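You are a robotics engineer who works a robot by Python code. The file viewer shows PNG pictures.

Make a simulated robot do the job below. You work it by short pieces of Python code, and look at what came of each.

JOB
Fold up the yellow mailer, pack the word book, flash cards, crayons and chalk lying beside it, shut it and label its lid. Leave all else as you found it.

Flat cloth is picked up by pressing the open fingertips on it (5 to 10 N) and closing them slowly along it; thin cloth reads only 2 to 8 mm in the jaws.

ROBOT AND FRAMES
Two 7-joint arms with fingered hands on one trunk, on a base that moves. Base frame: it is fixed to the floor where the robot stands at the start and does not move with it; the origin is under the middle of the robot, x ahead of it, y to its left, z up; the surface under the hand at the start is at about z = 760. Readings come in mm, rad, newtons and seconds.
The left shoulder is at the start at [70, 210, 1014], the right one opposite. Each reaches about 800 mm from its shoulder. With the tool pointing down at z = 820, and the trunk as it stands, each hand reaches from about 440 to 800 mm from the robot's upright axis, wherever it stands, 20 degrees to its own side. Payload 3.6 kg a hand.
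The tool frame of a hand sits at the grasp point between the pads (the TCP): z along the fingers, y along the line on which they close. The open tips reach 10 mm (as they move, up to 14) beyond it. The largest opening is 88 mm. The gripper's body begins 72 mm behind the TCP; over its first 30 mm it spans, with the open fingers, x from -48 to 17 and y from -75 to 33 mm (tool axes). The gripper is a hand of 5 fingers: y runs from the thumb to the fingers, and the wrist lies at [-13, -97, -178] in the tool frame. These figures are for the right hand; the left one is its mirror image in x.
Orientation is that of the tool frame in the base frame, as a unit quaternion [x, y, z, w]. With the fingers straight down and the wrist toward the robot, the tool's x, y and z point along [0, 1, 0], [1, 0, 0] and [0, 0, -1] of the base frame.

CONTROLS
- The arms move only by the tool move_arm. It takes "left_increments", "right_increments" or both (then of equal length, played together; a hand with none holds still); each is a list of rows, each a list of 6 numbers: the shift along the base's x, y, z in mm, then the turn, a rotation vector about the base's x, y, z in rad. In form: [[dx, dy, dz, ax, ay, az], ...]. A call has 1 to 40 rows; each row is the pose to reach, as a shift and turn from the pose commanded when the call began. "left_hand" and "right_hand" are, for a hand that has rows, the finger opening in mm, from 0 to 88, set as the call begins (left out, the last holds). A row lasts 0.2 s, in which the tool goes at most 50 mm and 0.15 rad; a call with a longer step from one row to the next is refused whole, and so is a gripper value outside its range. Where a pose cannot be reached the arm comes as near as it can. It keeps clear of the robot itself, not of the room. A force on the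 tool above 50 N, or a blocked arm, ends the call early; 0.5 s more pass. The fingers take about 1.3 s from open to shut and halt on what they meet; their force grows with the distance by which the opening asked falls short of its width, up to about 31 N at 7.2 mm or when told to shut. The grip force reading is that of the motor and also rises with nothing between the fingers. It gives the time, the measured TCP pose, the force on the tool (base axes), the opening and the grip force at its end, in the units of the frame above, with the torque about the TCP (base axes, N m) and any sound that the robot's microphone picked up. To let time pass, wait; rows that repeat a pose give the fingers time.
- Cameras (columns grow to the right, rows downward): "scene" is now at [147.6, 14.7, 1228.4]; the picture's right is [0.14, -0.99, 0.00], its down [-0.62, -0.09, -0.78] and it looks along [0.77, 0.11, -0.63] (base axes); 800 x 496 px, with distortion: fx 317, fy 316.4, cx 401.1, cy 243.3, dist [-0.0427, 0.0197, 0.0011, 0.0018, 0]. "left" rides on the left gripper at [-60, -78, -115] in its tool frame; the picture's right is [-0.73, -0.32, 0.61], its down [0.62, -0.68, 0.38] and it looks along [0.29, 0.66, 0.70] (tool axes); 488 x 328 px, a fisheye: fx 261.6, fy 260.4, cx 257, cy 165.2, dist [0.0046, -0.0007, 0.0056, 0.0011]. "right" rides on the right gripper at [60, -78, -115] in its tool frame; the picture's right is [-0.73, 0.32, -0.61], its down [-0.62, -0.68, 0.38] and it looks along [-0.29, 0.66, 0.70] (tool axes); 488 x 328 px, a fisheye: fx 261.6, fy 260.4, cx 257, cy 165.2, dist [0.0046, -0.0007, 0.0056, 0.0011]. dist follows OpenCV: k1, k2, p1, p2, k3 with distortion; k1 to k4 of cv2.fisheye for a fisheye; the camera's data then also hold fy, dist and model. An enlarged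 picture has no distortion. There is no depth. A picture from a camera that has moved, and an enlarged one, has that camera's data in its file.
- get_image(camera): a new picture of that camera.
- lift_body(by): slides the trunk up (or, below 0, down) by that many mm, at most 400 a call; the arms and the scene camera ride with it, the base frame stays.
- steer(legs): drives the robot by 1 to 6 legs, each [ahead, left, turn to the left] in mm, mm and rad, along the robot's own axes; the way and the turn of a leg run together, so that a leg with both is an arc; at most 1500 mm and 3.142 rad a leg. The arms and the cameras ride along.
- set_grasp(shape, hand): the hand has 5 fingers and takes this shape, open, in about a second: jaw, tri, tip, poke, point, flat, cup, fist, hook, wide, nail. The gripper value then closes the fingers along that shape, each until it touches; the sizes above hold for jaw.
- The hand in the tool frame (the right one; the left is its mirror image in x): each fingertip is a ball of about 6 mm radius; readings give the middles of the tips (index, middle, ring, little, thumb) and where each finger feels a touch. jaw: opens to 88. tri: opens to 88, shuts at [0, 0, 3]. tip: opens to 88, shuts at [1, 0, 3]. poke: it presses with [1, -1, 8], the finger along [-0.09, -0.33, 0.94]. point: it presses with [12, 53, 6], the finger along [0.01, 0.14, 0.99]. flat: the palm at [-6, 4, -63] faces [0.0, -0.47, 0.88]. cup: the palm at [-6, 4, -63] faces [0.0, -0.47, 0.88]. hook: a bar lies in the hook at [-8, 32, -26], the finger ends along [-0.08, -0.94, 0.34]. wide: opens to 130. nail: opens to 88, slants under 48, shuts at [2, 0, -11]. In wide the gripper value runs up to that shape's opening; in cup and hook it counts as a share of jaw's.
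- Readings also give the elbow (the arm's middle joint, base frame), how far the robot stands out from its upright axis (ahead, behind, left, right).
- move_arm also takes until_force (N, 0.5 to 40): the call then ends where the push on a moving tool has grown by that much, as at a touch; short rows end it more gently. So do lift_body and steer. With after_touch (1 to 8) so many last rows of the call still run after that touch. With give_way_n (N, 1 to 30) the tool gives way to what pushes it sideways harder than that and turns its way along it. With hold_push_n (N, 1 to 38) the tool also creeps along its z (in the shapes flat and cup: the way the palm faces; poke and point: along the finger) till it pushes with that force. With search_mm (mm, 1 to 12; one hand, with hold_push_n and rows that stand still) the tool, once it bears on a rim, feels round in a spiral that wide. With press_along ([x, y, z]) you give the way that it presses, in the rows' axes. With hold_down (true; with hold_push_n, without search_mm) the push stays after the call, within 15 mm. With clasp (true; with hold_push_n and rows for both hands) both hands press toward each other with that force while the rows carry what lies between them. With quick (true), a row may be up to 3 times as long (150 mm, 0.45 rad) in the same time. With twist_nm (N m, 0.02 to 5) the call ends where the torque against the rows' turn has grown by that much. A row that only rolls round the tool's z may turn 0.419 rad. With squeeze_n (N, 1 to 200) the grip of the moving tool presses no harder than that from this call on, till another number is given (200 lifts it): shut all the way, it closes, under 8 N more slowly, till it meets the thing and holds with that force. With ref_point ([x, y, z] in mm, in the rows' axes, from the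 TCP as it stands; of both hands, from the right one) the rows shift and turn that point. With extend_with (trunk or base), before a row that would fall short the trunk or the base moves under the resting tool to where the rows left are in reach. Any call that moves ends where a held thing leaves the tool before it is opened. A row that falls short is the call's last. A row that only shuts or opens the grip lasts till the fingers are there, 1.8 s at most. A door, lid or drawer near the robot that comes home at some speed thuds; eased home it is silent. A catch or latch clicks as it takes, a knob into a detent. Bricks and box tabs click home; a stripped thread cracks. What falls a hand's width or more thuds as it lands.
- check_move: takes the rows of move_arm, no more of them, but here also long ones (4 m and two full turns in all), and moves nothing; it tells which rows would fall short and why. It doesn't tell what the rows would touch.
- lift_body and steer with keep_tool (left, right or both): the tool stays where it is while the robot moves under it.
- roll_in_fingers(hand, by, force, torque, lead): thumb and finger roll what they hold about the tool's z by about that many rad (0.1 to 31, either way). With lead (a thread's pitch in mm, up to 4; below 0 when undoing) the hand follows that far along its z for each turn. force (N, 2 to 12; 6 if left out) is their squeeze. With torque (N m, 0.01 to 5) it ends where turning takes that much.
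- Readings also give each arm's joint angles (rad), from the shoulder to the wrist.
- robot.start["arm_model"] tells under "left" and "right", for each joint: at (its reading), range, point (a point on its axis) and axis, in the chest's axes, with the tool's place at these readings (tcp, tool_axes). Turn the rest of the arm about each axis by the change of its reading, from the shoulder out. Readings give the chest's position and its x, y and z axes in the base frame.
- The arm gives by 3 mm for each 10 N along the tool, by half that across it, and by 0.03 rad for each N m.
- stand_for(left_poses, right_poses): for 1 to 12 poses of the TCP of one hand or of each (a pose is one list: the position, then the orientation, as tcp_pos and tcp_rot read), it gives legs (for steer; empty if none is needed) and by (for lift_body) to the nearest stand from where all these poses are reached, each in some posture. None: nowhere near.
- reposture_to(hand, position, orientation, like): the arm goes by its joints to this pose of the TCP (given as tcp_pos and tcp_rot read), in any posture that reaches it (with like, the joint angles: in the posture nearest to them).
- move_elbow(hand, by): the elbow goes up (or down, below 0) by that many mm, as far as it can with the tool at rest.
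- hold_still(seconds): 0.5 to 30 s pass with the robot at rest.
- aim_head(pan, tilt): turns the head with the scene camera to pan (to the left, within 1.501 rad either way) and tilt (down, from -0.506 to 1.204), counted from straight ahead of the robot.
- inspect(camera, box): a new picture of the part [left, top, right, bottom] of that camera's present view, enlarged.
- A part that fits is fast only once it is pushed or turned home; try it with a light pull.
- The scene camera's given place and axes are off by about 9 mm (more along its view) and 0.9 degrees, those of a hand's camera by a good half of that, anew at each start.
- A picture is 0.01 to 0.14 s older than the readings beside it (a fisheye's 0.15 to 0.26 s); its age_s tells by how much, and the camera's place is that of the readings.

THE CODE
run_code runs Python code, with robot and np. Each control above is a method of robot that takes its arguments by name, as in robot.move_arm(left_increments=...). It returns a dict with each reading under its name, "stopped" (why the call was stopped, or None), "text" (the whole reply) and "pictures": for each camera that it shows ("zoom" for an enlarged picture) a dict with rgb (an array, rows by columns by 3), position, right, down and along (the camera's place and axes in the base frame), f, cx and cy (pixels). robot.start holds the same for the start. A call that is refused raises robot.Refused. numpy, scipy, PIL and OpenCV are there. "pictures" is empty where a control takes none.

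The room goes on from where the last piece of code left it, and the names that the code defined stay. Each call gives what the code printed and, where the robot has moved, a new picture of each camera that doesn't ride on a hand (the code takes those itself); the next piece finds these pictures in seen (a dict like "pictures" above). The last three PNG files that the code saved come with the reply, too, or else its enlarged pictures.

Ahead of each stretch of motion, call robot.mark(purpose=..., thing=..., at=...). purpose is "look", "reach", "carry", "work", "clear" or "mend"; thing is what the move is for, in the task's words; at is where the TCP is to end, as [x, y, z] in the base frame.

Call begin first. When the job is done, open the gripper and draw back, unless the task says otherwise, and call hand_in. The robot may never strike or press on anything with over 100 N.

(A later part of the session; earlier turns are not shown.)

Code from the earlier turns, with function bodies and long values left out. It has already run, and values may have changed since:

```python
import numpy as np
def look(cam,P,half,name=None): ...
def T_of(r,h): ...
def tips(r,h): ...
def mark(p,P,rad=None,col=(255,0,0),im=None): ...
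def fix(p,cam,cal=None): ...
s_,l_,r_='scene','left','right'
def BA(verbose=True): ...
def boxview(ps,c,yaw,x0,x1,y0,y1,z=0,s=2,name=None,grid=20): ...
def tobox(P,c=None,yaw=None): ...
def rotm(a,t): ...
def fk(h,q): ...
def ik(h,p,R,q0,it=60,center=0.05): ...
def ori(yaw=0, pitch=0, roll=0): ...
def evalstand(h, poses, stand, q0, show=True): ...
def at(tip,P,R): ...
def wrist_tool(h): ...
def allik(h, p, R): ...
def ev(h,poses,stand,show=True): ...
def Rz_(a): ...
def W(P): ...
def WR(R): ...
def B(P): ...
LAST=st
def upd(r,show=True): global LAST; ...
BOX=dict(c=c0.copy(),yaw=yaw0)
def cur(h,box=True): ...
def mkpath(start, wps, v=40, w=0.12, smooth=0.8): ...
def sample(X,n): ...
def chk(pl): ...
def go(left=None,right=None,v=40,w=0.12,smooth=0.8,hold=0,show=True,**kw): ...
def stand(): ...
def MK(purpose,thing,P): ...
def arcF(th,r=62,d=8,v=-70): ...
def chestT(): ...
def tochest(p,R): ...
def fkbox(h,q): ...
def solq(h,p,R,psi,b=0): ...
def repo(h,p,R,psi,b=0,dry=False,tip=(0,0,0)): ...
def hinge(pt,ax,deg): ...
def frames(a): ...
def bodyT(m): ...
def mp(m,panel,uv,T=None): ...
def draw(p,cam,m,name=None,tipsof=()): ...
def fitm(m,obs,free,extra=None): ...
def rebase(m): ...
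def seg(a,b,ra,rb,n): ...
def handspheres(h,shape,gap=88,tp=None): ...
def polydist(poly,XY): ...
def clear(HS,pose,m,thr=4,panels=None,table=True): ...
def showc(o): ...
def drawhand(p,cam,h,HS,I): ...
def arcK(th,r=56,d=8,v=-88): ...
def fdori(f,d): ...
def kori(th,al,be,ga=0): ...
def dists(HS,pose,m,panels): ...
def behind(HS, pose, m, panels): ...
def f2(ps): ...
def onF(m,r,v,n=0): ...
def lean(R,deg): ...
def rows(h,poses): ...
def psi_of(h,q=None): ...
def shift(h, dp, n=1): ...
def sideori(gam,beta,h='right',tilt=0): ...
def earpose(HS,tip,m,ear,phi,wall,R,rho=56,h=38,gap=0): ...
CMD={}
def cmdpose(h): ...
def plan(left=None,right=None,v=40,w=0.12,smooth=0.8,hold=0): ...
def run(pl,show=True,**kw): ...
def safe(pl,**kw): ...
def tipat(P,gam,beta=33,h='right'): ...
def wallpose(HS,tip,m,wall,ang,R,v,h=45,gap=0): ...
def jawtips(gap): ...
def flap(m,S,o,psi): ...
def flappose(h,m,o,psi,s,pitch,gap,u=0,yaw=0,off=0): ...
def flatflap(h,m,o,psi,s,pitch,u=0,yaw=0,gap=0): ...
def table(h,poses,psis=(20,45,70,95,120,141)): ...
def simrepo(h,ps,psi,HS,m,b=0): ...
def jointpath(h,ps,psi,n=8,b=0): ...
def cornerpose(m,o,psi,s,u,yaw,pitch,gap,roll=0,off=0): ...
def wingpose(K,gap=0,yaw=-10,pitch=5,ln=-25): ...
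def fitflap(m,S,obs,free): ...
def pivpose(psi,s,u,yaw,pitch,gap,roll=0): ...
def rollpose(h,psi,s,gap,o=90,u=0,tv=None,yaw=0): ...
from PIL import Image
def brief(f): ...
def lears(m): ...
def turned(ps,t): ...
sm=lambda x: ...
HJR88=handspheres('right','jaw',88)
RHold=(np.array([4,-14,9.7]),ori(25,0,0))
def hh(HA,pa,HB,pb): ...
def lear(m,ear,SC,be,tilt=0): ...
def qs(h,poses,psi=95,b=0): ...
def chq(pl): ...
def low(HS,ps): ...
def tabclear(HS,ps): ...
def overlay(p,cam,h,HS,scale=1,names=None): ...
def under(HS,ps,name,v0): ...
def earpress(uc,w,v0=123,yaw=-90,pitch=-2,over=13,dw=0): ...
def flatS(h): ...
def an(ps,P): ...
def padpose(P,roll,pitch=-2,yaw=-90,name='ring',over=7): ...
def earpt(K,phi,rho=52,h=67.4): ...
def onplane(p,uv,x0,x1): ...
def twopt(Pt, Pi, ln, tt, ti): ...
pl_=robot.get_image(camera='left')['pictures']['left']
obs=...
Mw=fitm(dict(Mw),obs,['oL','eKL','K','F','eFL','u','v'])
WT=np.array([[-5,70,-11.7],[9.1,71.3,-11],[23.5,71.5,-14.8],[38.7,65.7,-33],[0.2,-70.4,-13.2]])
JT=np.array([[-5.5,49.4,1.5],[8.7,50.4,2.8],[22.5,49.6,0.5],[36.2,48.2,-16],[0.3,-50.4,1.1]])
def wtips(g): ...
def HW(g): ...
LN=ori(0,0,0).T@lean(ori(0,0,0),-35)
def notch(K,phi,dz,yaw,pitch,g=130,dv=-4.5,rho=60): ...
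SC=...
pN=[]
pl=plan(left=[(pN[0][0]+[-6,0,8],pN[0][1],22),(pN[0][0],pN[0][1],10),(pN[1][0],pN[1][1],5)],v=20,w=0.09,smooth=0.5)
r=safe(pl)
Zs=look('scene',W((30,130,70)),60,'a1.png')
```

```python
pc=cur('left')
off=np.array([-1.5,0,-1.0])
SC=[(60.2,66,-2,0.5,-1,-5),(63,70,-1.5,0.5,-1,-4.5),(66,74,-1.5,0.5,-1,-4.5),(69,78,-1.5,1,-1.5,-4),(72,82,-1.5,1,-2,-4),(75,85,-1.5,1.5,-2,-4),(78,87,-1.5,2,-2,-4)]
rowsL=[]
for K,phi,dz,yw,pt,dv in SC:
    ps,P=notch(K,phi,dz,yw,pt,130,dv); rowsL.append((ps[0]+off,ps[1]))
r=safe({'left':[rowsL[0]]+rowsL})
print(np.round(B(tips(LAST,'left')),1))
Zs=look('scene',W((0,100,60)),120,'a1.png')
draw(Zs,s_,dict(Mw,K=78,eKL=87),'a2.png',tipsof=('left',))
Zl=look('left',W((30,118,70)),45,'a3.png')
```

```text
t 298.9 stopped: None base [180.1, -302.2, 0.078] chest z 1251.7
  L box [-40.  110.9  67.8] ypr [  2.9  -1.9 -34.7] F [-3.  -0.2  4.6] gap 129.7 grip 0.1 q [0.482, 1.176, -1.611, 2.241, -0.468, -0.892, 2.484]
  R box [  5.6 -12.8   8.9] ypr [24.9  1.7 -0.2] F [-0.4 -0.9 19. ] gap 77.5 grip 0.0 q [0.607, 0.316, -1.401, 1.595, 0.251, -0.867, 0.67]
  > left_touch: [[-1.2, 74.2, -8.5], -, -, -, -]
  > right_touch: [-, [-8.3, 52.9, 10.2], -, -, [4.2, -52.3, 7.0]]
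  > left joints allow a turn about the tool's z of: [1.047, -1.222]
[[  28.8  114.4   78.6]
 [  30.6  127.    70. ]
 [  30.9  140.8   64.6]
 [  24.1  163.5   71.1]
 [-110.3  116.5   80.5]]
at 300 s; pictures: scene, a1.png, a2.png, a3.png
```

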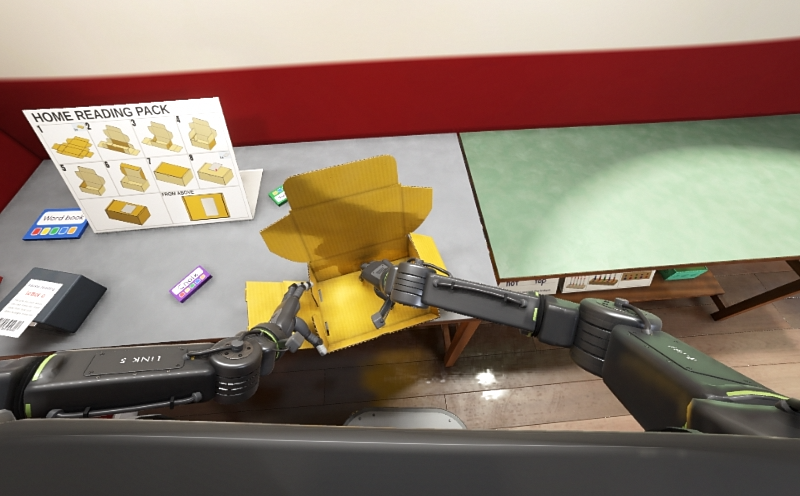

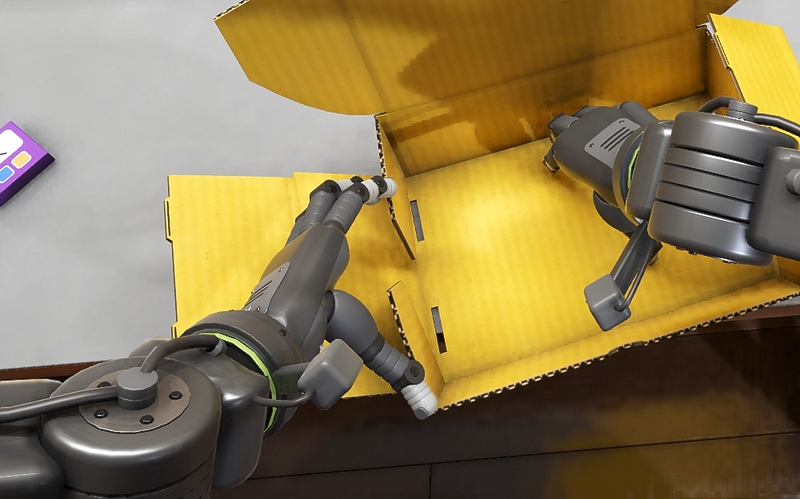

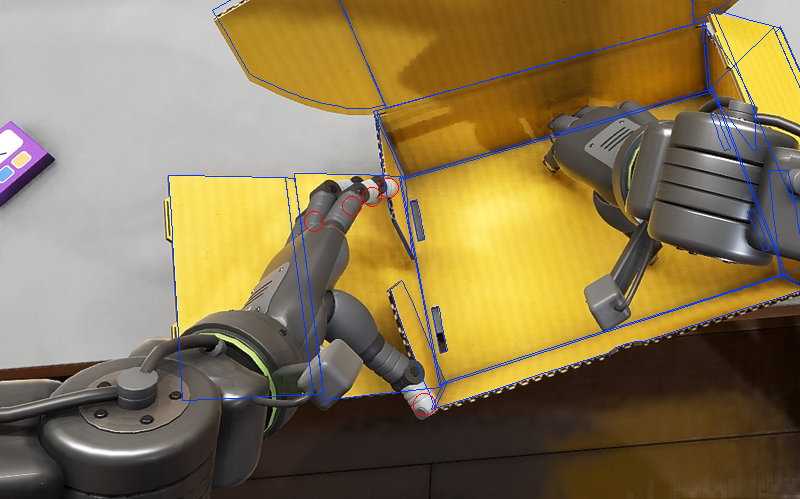

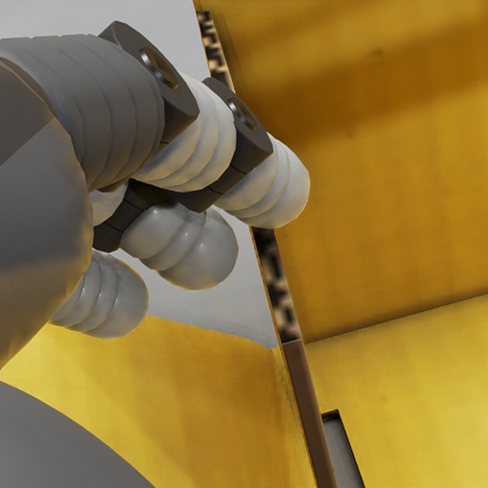

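```python
def idxpose(P,yaw,pitch,g=130): return at(wtips(g)[0],np.array(P,float),ori(yaw,pitch,0)@LN)
rowsL=[idxpose(P,yw,pt) for P,yw,pt in (((26,114,74.8),2.5,-2),((22.5,113.5,72.6),3,-2),((19,113,70),3.5,-1),((16,112.6,67.5),4,0.5),((15.5,112.5,67),4.5,2.5),((15.5,112.5,67),5,4))]
for a in rowsL: print('thumb',np.round(a[0]+a[1]@WT[4]),showc(clear(HW(130),a,Mw,4,['F','eFL','oL','iL'])))
r=safe({'left':rowsL})
print(np.round(B(tips(LAST,'left')),1))
Zs=look('scene',W((0,100,60)),120,'a1.png')
draw(Zs,s_,dict(Mw,K=90,eKL=90),'a2.png',tipsof=('left',))
Zl=look('left',W((15,118,60)),45,'a3.png')
```

```text
thumb [-114.  113.   78.] 
thumb [-118.  111.   76.] thumb_tip/F:4
thumb [-121.  110.   71.] thumb_tip/F:3.1
thumb [-124.  108.   65.] thumb/F:3.1
thumb [-125.  107.   59.] thumb/F:0.4 thumb/eFL:2.5
thumb [-124.  105.   55.] thumb/F:-2.2 thumb/eFL:-0.1
t 303.4 stopped: None base [180.1, -302.2, 0.078] chest z 1252.4
  L box [-55.  107.1  54.3] ypr [  2.4   3.9 -34.9] F [-5.9  3.  10.3] gap 128.6 grip 0.1 q [0.412, 1.094, -1.649, 2.204, -0.646, -1.042, 2.56]
  R box [  5.5 -12.8   8.6] ypr [24.7  1.4 -0.5] F [ 2.2 -1.1 18.1] gap 77.5 grip 0.1 q [0.611, 0.316, -1.401, 1.593, 0.257, -0.871, 0.67]
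  > left_touch: [[0.5, 75.8, -8.9], -, -, -, [-1.4, -59.2, -16.5]]
  > right_touch: [-, [-6.9, 53.1, 9.4], -, -, [4.3, -50.7, 7.6]]
  > left joints allow a turn about the tool's z of: [2.443, -0.873]
[[  13.5  114.8   69.2]
 [  14.3  126.7   62.3]
 [  14.4  140.6   57. ]
 [   6.   162.9   62.8]
 [-128.1  106.    64.1]]
at 304 s; pictures: scene, a1.png, a2.png, a3.png
```

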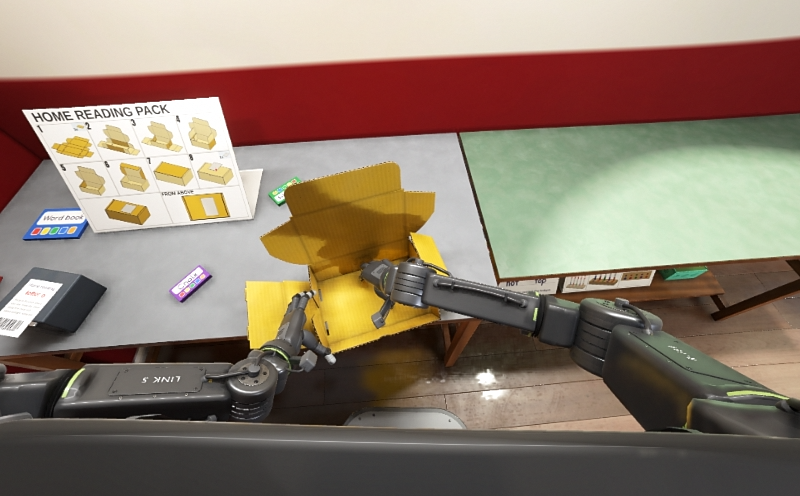

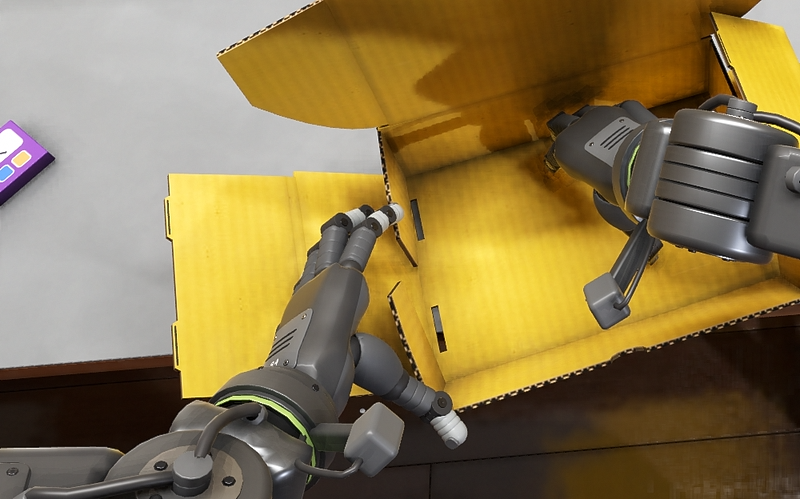

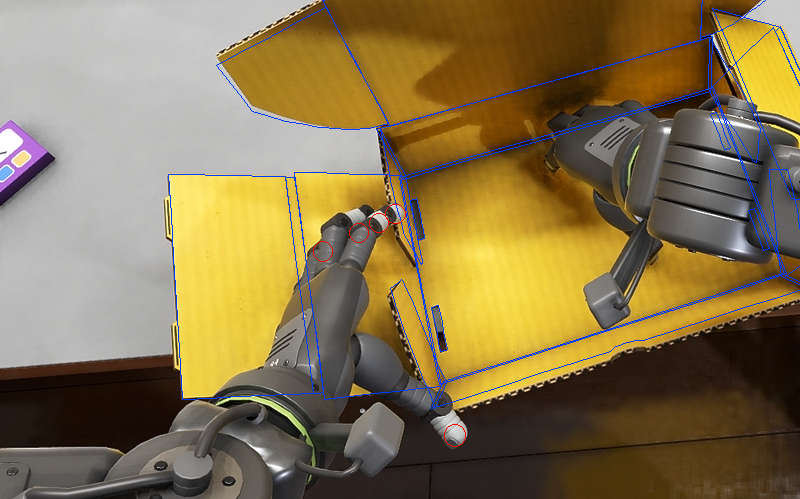

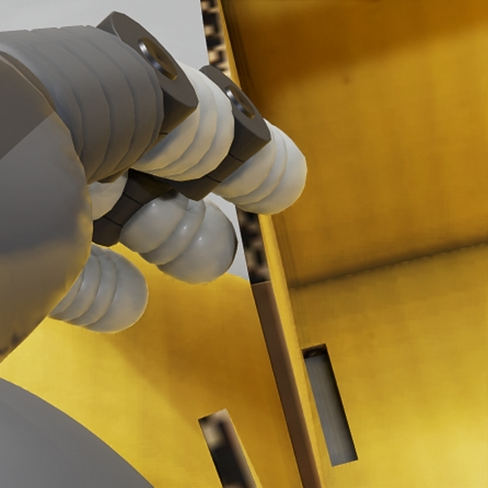

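```python
def showL():
    print('   tips',np.round(B(tips(LAST,'left')),1)[[0,1,4]].tolist(),'Fbox',np.round(Rz_(BOX['yaw']).T@np.array(LAST['left_force']),1),'tool',np.array(LAST['left_fingertips'])[[0,4]].tolist())
MK('mend','mailer front wall',idxpose((17,112,68),4,0,90)[0])
r=safe({'left':[idxpose((18,112.5,69),4,1.0)]*2}); showL()
r=safe({'left':[idxpose((18.5,112.5,69),4,0.5,117)]*2},left_hand=117,squeeze_n=30); showL()
Zs=look('scene',W((-30,100,60)),110,'a1.png')
Zl=look('left',W((15,118,60)),45,'a3.png')
```

```text
t 305.3 stopped: None base [180.2, -302.2, 0.078] chest z 1250.3
  L box [-51.1 106.1  57.9] ypr [  3.7   0.4 -34.6] F [-2.9 -2.   4.7] gap 128.6 grip 0.0 q [0.442, 1.121, -1.641, 2.225, -0.562, -0.993, 2.534]
  R box [  6.2 -13.    8.6] ypr [24.9  1.6 -0.3] F [ 1.6  0.2 18.3] gap 77.5 grip 0.1 q [0.609, 0.316, -1.401, 1.595, 0.257, -0.871, 0.67]
  > left_touch: [[-0.5, 72.2, -11.8], [6.3, 74.0, -7.1], -, -, [4.4, -58.8, -15.0]]
  > right_touch: [-, [-7.3, 52.3, 9.3], -, -, [3.9, -51.8, 7.2]]
  > left joints allow a turn about the tool's z of: [2.443, -1.047]
   tips [[19.9, 112.8, 71.8], [18.1, 125.0, 61.8], [-121.9, 110.0, 67.4]] Fbox [-2.9 -2.   4.7] tool [[-6.2, 71.4, -12.1], [1.6, -70.3, -13.1]]
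t 306.4 stopped: None base [180.1, -302.2, 0.078] chest z 1252.4
  L box [-43.7 110.4  60.9] ypr [  3.9   0.5 -34.8] F [-0.9 -0.8  2.6] gap 118.2 grip 5.1 q [0.454, 1.143, -1.63, 2.229, -0.543, -0.97, 2.532]
  R box [  6.  -14.3  10.3] ypr [24.8  1.6 -0.3] F [ 2.9 -0.3 18. ] gap 77.2 grip 0.2 q [0.609, 0.316, -1.401, 1.597, 0.255, -0.869, 0.67]
  > left_touch: [[-1.8, 61.3, -7.3], [5.5, 67.0, -0.9], -, -, [-0.4, -56.1, -12.7]]
  > right_touch: [-, [-8.0, 51.9, 8.4], -, -, [3.8, -51.3, 7.0]]
  > left joints allow a turn about the tool's z of: [2.094, -1.047]
   tips [[17.0, 113.5, 68.9], [19.6, 126.7, 60.6], [-109.5, 107.6, 69.1]] Fbox [-0.9 -0.8  2.6] tool [[-5.4, 60.9, -5.5], [-3.3, -65.7, -8.2]]
at 307 s; pictures: scene, a1.png, a3.png
```

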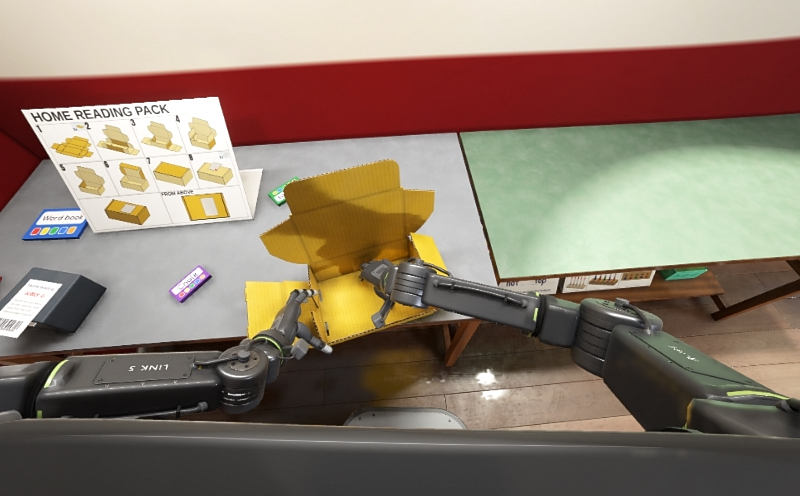

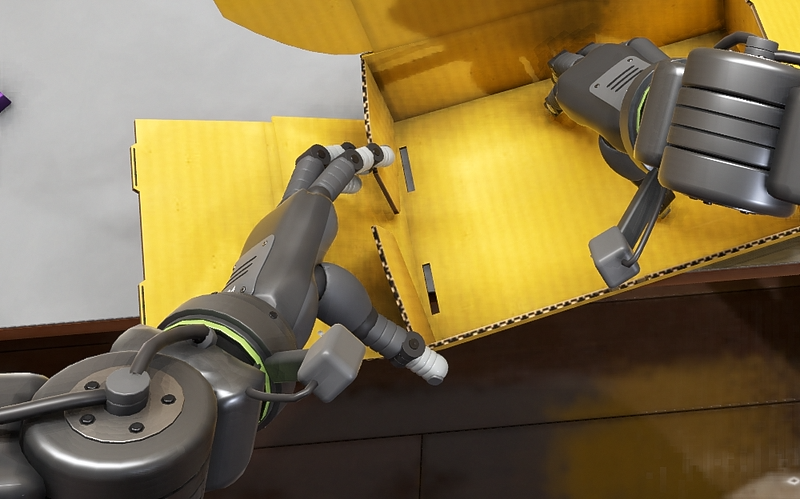

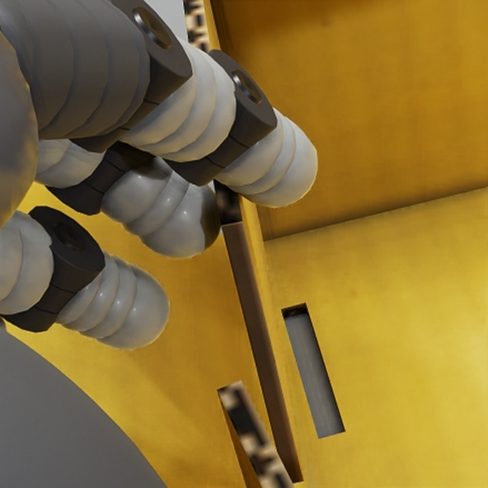

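```python
obs=[(s_,Zs,'K',(151.7,116,-1.5),(362,56)),(s_,Zs,'eFL',(-133.5,187.7,-1.5),(374,227)),(s_,Zs,'eKL',(81,187,-1.5),(397,212)),(s_,Zs,'base',(40.5,111.75),(407,169)),(s_,Zs,'base',(-40.5,111.75),(431,288)),(l_,Zl,'eKL',(133.5,187.7,-1.5),(232,223)),(l_,Zl,'eFL',(-133.5,187.7,-1.5),(231,384)),(s_,Zs,'F',(-151.5,10,-1.5),(602,293))]
Mw=fitm(dict(Mw,K=87,eKL=88,F=68),obs[:-1],['eKL','K','F','eFL','u','v'])
print(np.round(mp(Mw,'eKL',[(146.5,163,-1.5),(133.5,187.7,-1.5)]),1).tolist(),np.round(mp(Mw,'F',[(-151.5,108,-3)]),1))
draw(Zs,s_,Mw,'a2.png',tipsof=('left',))
Zh=look('scene',W((-95,108,70)),35,'a1.png')
```

```text
{'eKL': 86.1, 'K': 82.0, 'F': 73.8, 'eFL': 82.5, 'u': -0.1, 'v': -0.2} res mm [-1.2 -1.1  0.6 -0.9  1.1  0.7  0.3 -0.6  0.2 -0.4 -0.9  0.5 -0.1  2.2]
[[39.2, 118.5, 74.4], [13.0, 120.2, 64.9]] [[-98.9 107.8  70.1]]
at 309 s; pictures: a2.png, a1.png
```

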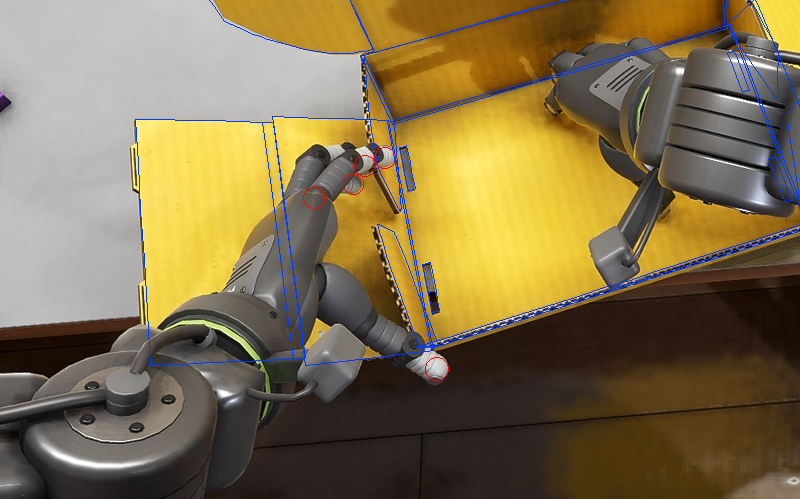

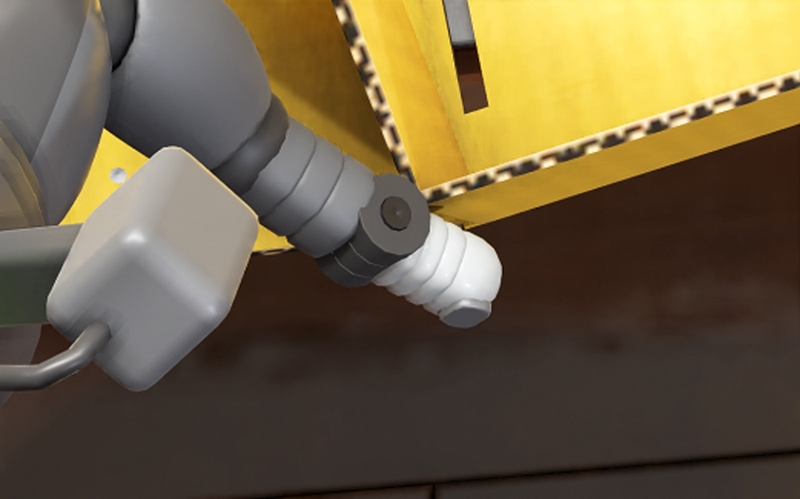

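```python
r=safe({'left':[idxpose((15.5,112,64),3.5,-1,104)]*2},left_hand=104); showL()
Zs=look('scene',W((-30,100,60)),110,'a1.png')
Zl=look('left',W((15,118,60)),45,'a3.png')
draw(Zs,s_,dict(Mw,K=86,F=81),'a2.png',tipsof=('left',))
```

```text
t 311.9 stopped: None base [180.0, -302.2, 0.078] chest z 1253.1
  L box [-42.2 115.3  61.6] ypr [  4.2  -1.4 -34.7] F [-4.4  0.9  3.2] gap 77.1 grip 5.8 q [0.469, 1.168, -1.628, 2.229, -0.508, -0.92, 2.525]
  R box [  5.6 -14.4  10.5] ypr [24.6  1.5 -0.3] F [ 1.8 -0.4 18.5] gap 77.9 grip 0.1 q [0.611, 0.314, -1.4, 1.593, 0.257, -0.873, 0.67]
  > left_touch: [[-1.7, 32.1, 2.2], [4.3, 42.8, 5.9], -, -, [0.9, -31.3, 2.7]]
  > right_touch: [-, [-7.2, 54.4, 9.4], -, -, [3.6, -50.9, 7.1]]
  > left joints allow a turn about the tool's z of: [1.047, -1.222]
   tips [[-6.8, 110.0, 59.0], [0.1, 123.8, 53.5], [-76.8, 112.1, 58.9]] Fbox [-4.4  0.9  3.2] tool [[-5.0, 35.1, 5.7], [1.0, -34.6, 3.5]]
at 312 s; pictures: scene, a1.png, a3.png, a2.png
```

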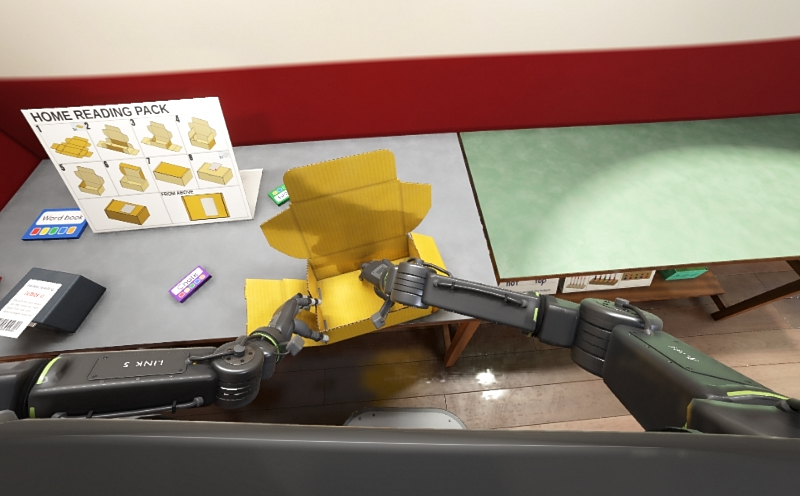

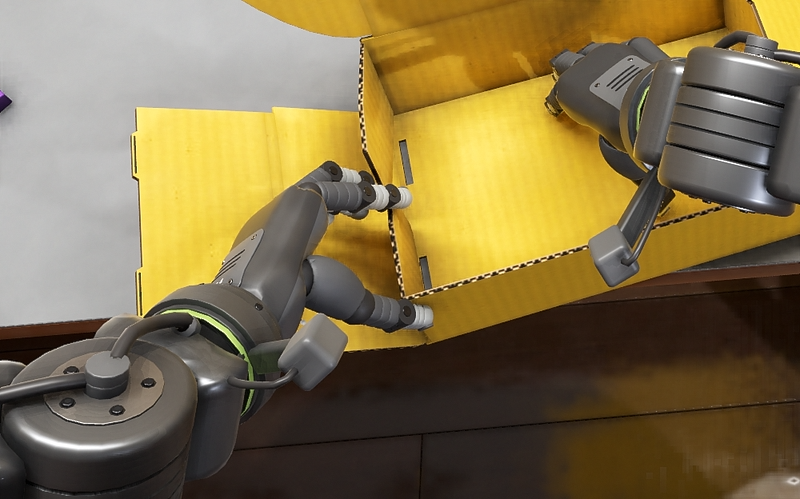

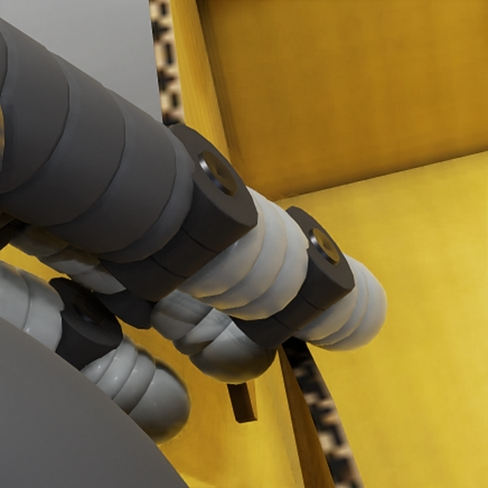

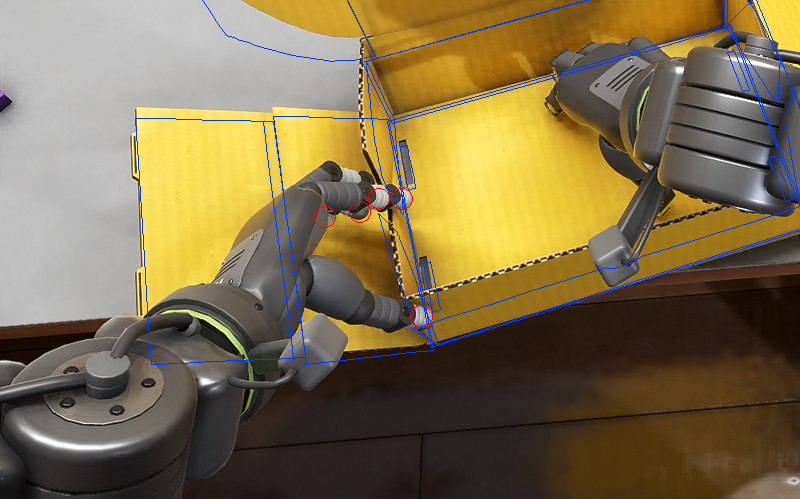

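```python
r=robot.hold_still(seconds=0.5); upd(r); showL(); print(LAST['left_fingertips'])
Zs=look('scene',W((0,20,50)),170,'a1.png')
pl_=robot.get_image(camera='left')['pictures']['left']
Image.fromarray(pl_['rgb']).resize((976,656),Image.LANCZOS).save('a3.png')
draw(Zs,s_,dict(Mw,K=77,F=92,u=6,eFL=90),'a2.png',tipsof=('left',))
```

```text
t 314.9 stopped: None base [180.1, -302.2, 0.078] chest z 1252.0
  L box [-40.6 114.1  61. ] ypr [  4.2  -1.3 -34.6] F [0.2 1.4 0.2] gap 103.6 grip 0.0 q [0.471, 1.164, -1.627, 2.225, -0.508, -0.922, 2.527]
  R box [  6.8 -14.6   9.2] ypr [24.6  1.5 -0.3] F [ 4.4  0.  19.3] gap 77.9 grip 0.1 q [0.609, 0.314, -1.4, 1.595, 0.255, -0.871, 0.672]
  > left_mean force: [-0.53, -0.47, 0.36]
  > left_touch: [-, -, -, -, [-1.9, -51.3, -12.1]]
  > right_mean force: [3.0, 1.25, 18.79]
  > right_touch: [-, [-7.2, 52.5, 9.1], -, -, [4.1, -52.3, 7.5]]
   tips [[16.6, 115.3, 64.6], [17.3, 125.0, 55.6], [-98.8, 112.4, 63.9]] Fbox [0.2 1.4 0.2] tool [[-4.5, 57.1, -2.6], [0.4, -58.3, -2.4]]
[[-4.5, 57.1, -2.6], [8.5, 58.5, -0.7], [22.5, 57.7, -4.5], [36.1, 54.6, -22.6], [0.4, -58.3, -2.4]]
at 315 s; pictures: scene, a1.png, a3.png, a2.png
```

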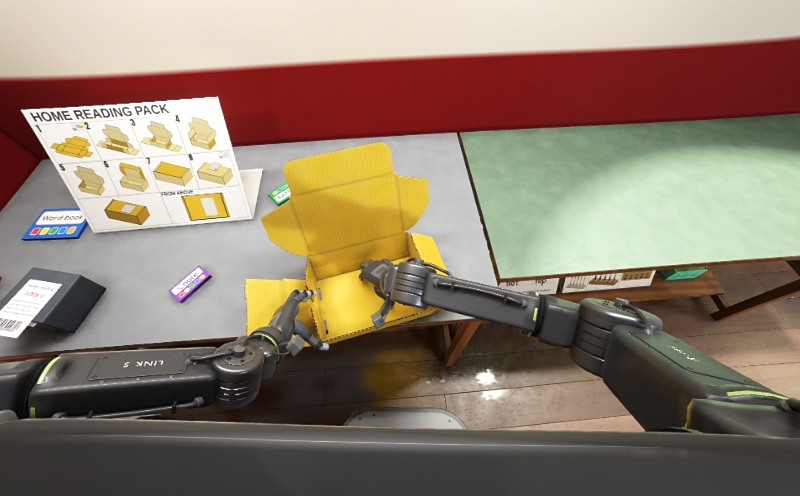

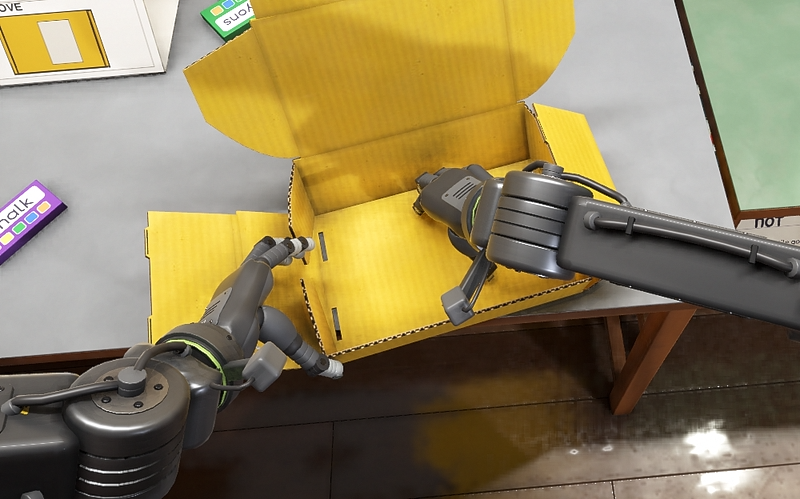

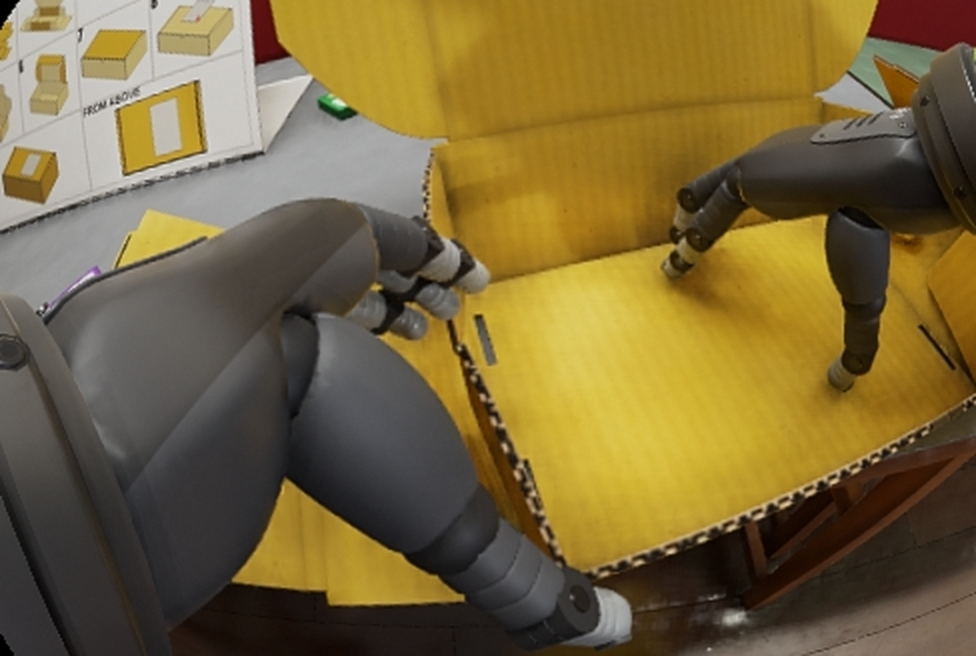

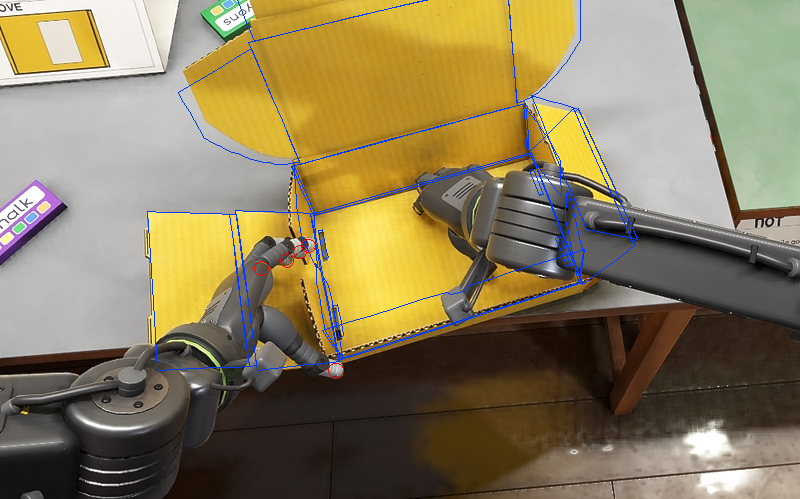

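```python
obs=[(s_,Zs,'base',(40.5,111.75),(323,246)),(s_,Zs,'base',(-40.5,111.75),(337,323)),(s_,Zs,'K',(151.7,116,-1.5),(294,160)),(s_,Zs,'K',(151.7,-116,-1.5),(524,100)),(s_,Zs,'iL',(71.5,273.2),(148,212)),(s_,Zs,'eFL',(-133.5,187.7,-1.5),(302,279)),
     (l_,pl_,'base',(40.5,111.75),(485/2,339/2)),(l_,pl_,'base',(-40.5,-111.75),(937/2,347/2)),(s_,Zs,'F',(-151.5,116,-1.5),(328,357)),(s_,Zs,'eKL',(81,187,-1.5),(305,263)),(l_,pl_,'K',(151.7,116,-1.5),(434/2,148/2)),(s_,Zs,'lid',(301.5,107.5),(251,36))]
Mw=fitm(dict(Mw,K=74,F=78,eKL=80,u=5),obs,['u','v','yaw','K','F','eFL','eKL','oL','lid']); rebase(Mw)
print(np.round(mp(Mw,'eKL',[(146.5,163,-1.5),(133.5,187.7,-1.5)]),1).tolist(),np.round(mp(Mw,'F',[(-151.5,108,-3)]),1))
Zl=look('left',W((35,124,72)),45,'a3.png'); draw(Zl,l_,Mw,'a3.png',('left',))
draw(Zs,s_,Mw,'a2.png',tipsof=('left',))
print(cur('left')[0],np.round(B(tips(LAST,'left')),1).tolist())
```

```text
{'u': 2.9, 'v': -0.4, 'yaw': -0.9, 'K': 68.7, 'F': 77.0, 'eFL': 82.2, 'eKL': 80.1, 'oL': 35.3, 'lid': 10.1} res mm [ 1.2 -0.9  1.1 -0.7 -0.9 -1.3  0.9 -0.8  0.2  0.1 -0.1 -0.3  0.4  1.4 -1.7  0.7 -1.6  0.5  0.2  1.3 -1.1  2.   0.5 -0. ]
{'c': array([ 580.13, -191.97,  761.8 ]), 'yaw': np.float64(0.39696094960653877)} stand [-411.7   52.1  -18.1  490.2]
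[[58.3, 123.7, 80.7], [30.9, 127.9, 77.4]] [[-94.8 108.   71.3]]
[-45.34 113.85  61.  ] [[11.8, 115.9, 64.6], [12.3, 125.6, 55.6], [10.4, 139.2, 50.8], [5.8, 160.4, 58.1], [-103.6, 111.1, 63.9]]
at 317 s; pictures: a3.png, a2.png
```

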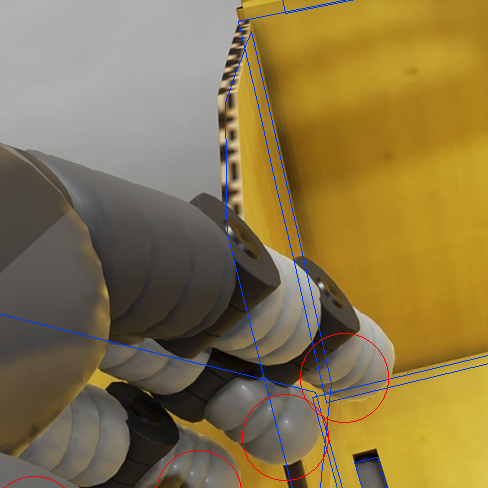

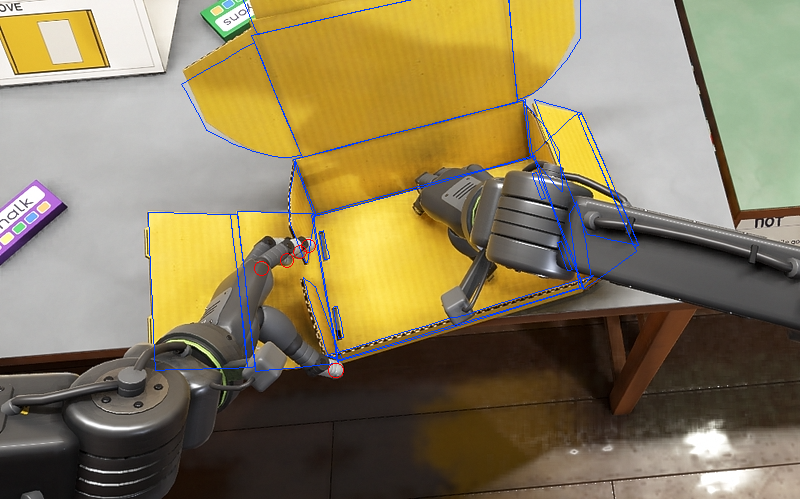

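```python
pc=cur('left'); th0=pc[0]+pc[1]@wtips(104)[4]
a1=at(wtips(104)[4],th0+[0,0,1],ori(6,7,0)@LN); a2=at(wtips(104)[4],th0+[1,0,2],ori(8,13,0)@LN)
RH_=54.5
pre,P=notch(69,80,11,7,11.5,130,-5,RH_); land,P=notch(69,80,-2.5,7,7,130,-4.8,RH_); print(P)
mid=notch(69,80,3,7,9,130,-5,RH_)[0]
dr=[notch(K,ph,-2.6,yw,pt,130,-4.5,RH_)[0] for K,ph,yw,pt in ((71.5,82,6.5,6.5),(74,84,6,5.5),(76.5,85,5.5,4.5),(78.5,86,5,4))]
for a,g in ((a1,104),(a2,104),(pre,130),(mid,130),(land,130),(dr[-1],130)):
    print(np.round(a[0]),'idx',np.round(a[0]+a[1]@wtips(g)[0]),'th',np.round(a[0]+a[1]@wtips(g)[4]),showc(clear(HW(g),a,Mw,2,['eKL','eFL','K','lid','wL','oL','iL'])))
half=((a2[0]+pre[0])/2+[0,0,2],a2[1])
rr=chq({'left':[a1,a2,half,pre,mid,land]+dr})
if 'every row' in rr['text']:
    MK('mend','mailer back-left ear',dr[-1][0])
    r=run({'left':[a1,a2]},squeeze_n=4); showL()
    r=run({'left':[half,pre,pre,mid,land,land]},left_hand=130); showL()
    Zl=look('left',W((45,124,76)),45,'a3.png')
    Zs=look('scene',W((-20,100,60)),110,'a1.png')
```

```text
[ 50.06 124.96  79.4 ]
[-46. 116.  70.] idx [ 11. 118.  82.] th [-103.  111.   65.] 
[-46. 117.  77.] idx [  9. 122.  95.] th [-102.  111.   66.] 
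[-15. 109.  70.] idx [ 50. 120.  96.] th [-87. 108.  66.] thumb/eFL:-4.6 thumb_tip/eFL:-0.7
[-16. 109.  65.] idx [ 50. 120.  88.] th [-88. 108.  64.] thumb/eFL:-5.3 middle_tip/eKL:-1.5 thumb_tip/eFL:-0.8 index_tip/eKL:1.2
[-17. 109.  62.] idx [ 50. 120.  82.] th [-89. 108.  64.] thumb/eFL:-5.5 index_tip/eKL:-2.7 middle_tip/eKL:-1 thumb_tip/eFL:-1 index/eKL:1.9
[-32. 106.  60.] idx [ 36. 115.  77.] th [-103.  108.   65.] middle_tip/eKL:-7.7 middle/eKL:-3.5 thumb/eFL:1 index/eKL:1.5
every row is in reach
t 320.2 stopped: stopped in row 1 (left hand): the held thing left the tool; the commanded pose is now the measured one base [180.1, -302.2, 0.078] chest z 1252.1
  L box [-44.9 113.6  60.7] ypr [  5.2  -1.4 -34.8] F [-1.9  1.4  0.7] gap 103.3 grip 0.0 q [0.463, 1.164, -1.62, 2.227, -0.51, -0.923, 2.525]
  R box [  8.4 -13.   10.9] ypr [25.7  2.3 -0.3] F [2.8 0.9 5.5] gap 77.0 grip 0.0 q [0.604, 0.319, -1.395, 1.604, 0.237, -0.864, 0.675]
  > left_touch: [-, [7.7, 64.5, -0.8], -, -, [-1.9, -51.0, -13.6]]
  > right_touch: [-, [-7.1, 46.1, 11.3], -, -, -]
  > left joints allow a turn about the tool's z of: [1.047, -1.222]
  > stopped in row 1 (left hand): the held thing left the tool; the commanded pose is now the measured one
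   tips [[12.3, 115.8, 64.3], [11.7, 126.2, 56.0], [-104.0, 111.2, 63.9]] Fbox [-1.9  1.4  0.7] tool [[-4.5, 57.1, -2.6], [0.6, -59.1, -2.9]]
Traceback (most recent call last):
  File "code143", line 15, in <module>
    r=run({'left':[half,pre,pre,mid,land,land]},left_hand=130); showL()
  File "code57", line 16, in run
    r=robot.move_arm(**{h+'_increments':rows(h,ps) for h,ps in pl.items()},**kw)
Refused: row 1 steps farther than a row can; nothing moved
at 320 s; pictures: scene
```

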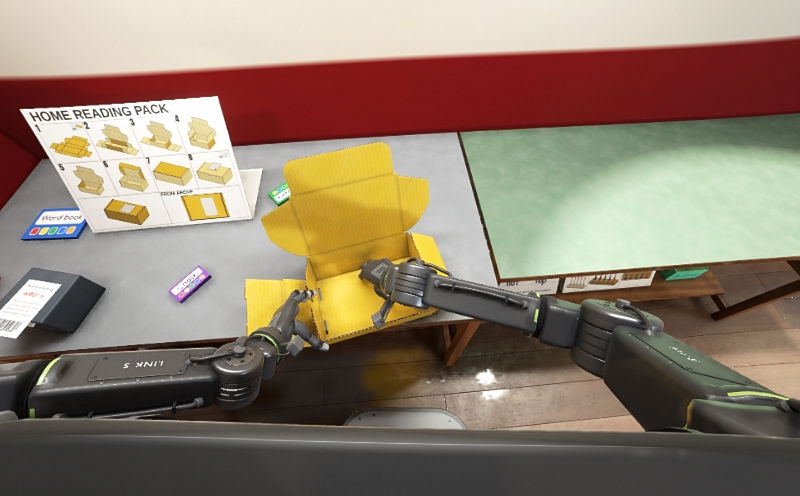

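```python
CMD['right']=None; CMD['left']=None
pr=cur('right'); print(pr[0])
r=run({'left':[a1,a2],'right':[(pr[0]+[0,0,-4],pr[1]),(pr[0]+[0,0,-7.5],pr[1])]},squeeze_n=4); showL()
CMD['right']=(W(np.array([8.0,-13.5,1.2])),WR(ori(25.6,1.7,-0.3)))
if r['stopped'] is None:
    r=run({'left':[half,pre,pre,mid,land,land]},left_hand=130); showL()
Zl=look('left',W((45,124,76)),45,'a3.png')
Zs=look('scene',W((-20,100,60)),110,'a1.png')
```

```text
[  8.4  -12.99  10.9 ]
t 321.5 stopped: None base [180.1, -302.2, 0.078] chest z 1251.4
  L box [-45.  117.9  77.3] ypr [ -1.2  15.8 -33.8] F [ 0.4 -0.4  0.6] gap 103.3 grip 0.0 q [0.349, 1.112, -1.616, 2.236, -0.813, -1.171, 2.553]
  R box [  4.7 -11.7   7.4] ypr [25.8  2.5 -0.4] F [-1.1 -0.5 14.2] gap 81.4 grip 0.1 q [0.602, 0.314, -1.396, 1.592, 0.236, -0.857, 0.672]
  > right_touch: [-, [-7.4, 48.3, 9.6], -, -, [0.0, -52.3, 5.5]]
  > left joints allow a turn about the tool's z of: [2.269, -0.524]
  > right joints allow a turn about the tool's z of: [1.047, -0.698]
   tips [[9.3, 123.1, 94.8], [10.1, 133.8, 86.9], [-101.6, 112.2, 67.1]] Fbox [ 0.4 -0.4  0.6] tool [[-4.5, 57.1, -2.6], [-0.1, -57.7, -3.5]]
t 323.4 stopped: None base [180.1, -302.2, 0.078] chest z 1251.4
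  L box [-18.4 112.3  66. ] ypr [  2.6   7.3 -35. ] F [-1.4  4.8 14.8] gap 129.9 grip 0.0 q [0.461, 1.121, -1.6, 2.185, -0.602, -1.007, 2.546]
  R box [  7.  -12.7   7.7] ypr [25.7  2.  -0.5] F [ 1.3 -1.3 13.7] gap 83.0 grip 0.0 q [0.606, 0.311, -1.396, 1.587, 0.244, -0.86, 0.668]
  > left_touch: [-, -, -, -, [1.0, -55.6, -19.2]]
  > right_touch: [-, [-6.9, 54.8, 9.0], -, -, [1.1, -53.0, 5.2]]
  > left joints allow a turn about the tool's z of: [2.443, -0.873]
   tips [[50.1, 123.3, 86.1], [49.9, 134.5, 77.0], [-90.2, 109.7, 71.8]] Fbox [-1.4  4.8 14.8] tool [[-5.1, 71.1, -12.0], [-2.8, -70.6, -14.2]]
at 323 s; pictures: scene, a3.png, a1.png
```

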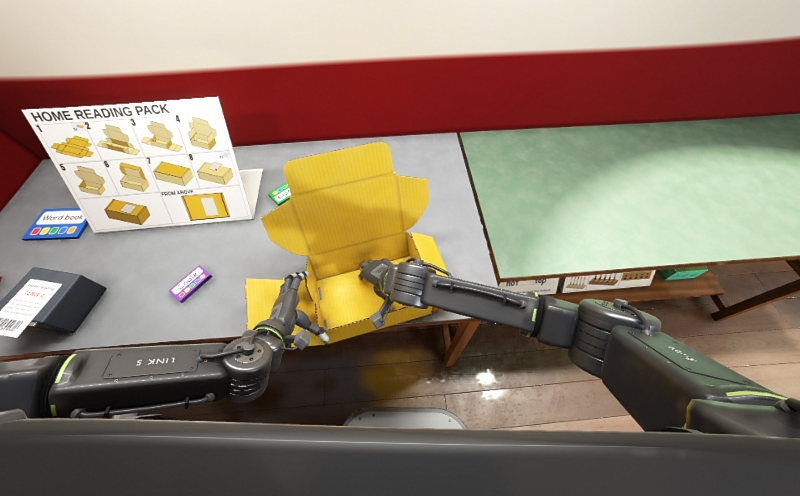

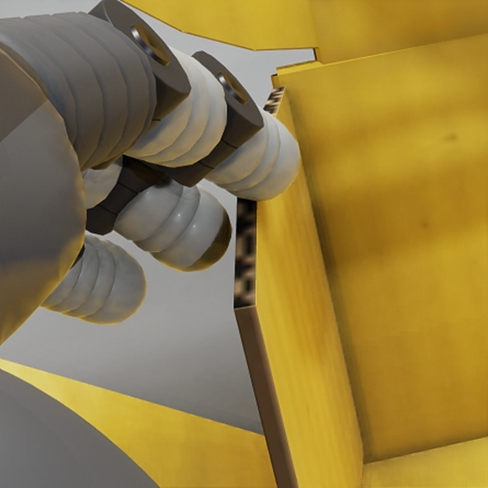

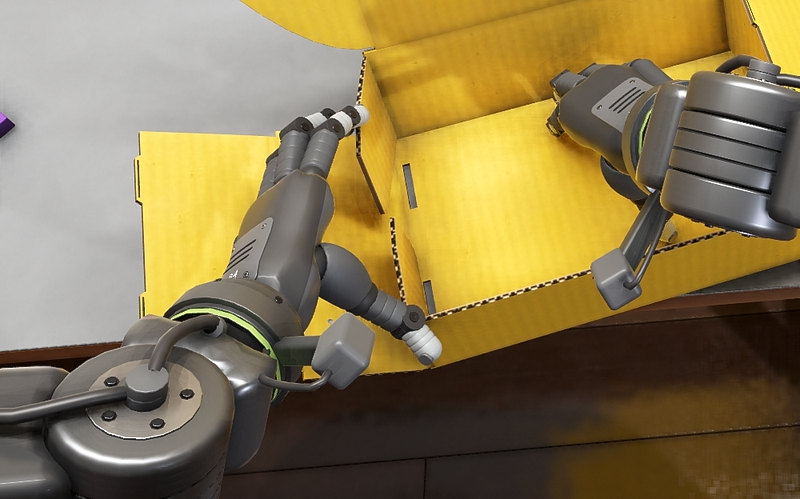

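```python
dr=[notch(K,ph,dz,yw,pt,130,-4.8,RH_)[0] for K,ph,dz,yw,pt in ((69,80,-2,7,4.5),(69.3,80,-3,7,4),(71.5,82,-3,6.5,3.5),(74,84,-3,6,3),(76.5,85,-3,5.5,2.5),(78.5,86,-3,5,2))]
r=safe({'left':dr}); showL()
Zl=look('left',W((35,120,72)),45,'a3.png')
Zs=look('scene',W((-20,100,60)),110,'a1.png')
draw(Zs,s_,dict(Mw,K=78,F=80,eKL=86),'a2.png',tipsof=('left',))
```

```text
t 325.1 stopped: None base [180.1, -302.2, 0.078] chest z 1251.2
  L box [-33.8 107.8  64. ] ypr [  3.4   3.1 -35.2] F [-1.7  0.8  8.1] gap 129.8 grip 0.1 q [0.457, 1.131, -1.602, 2.208, -0.555, -0.967, 2.527]
  R box [  6.5 -12.7   8.2] ypr [25.9  1.9 -0.4] F [-0.2 -1.8 14.3] gap 81.3 grip 0.1 q [0.607, 0.311, -1.398, 1.588, 0.25, -0.862, 0.667]
  > left_touch: [[-2.5, 75.5, -8.8], -, -, -, [4.1, -53.9, -16.2]]
  > right_touch: [-, [-7.2, 52.7, 9.2], -, -, [2.1, -53.6, 6.3]]
  > left joints allow a turn about the tool's z of: [2.269, -1.047]
   tips [[36.3, 116.5, 80.4], [35.7, 128.1, 70.8], [-105.6, 108.9, 72.0]] Fbox [-1.7  0.8  8.1] tool [[-5.7, 71.2, -12.2], [-0.2, -71.0, -13.5]]
at 326 s; pictures: scene, a3.png, a1.png, a2.png
```

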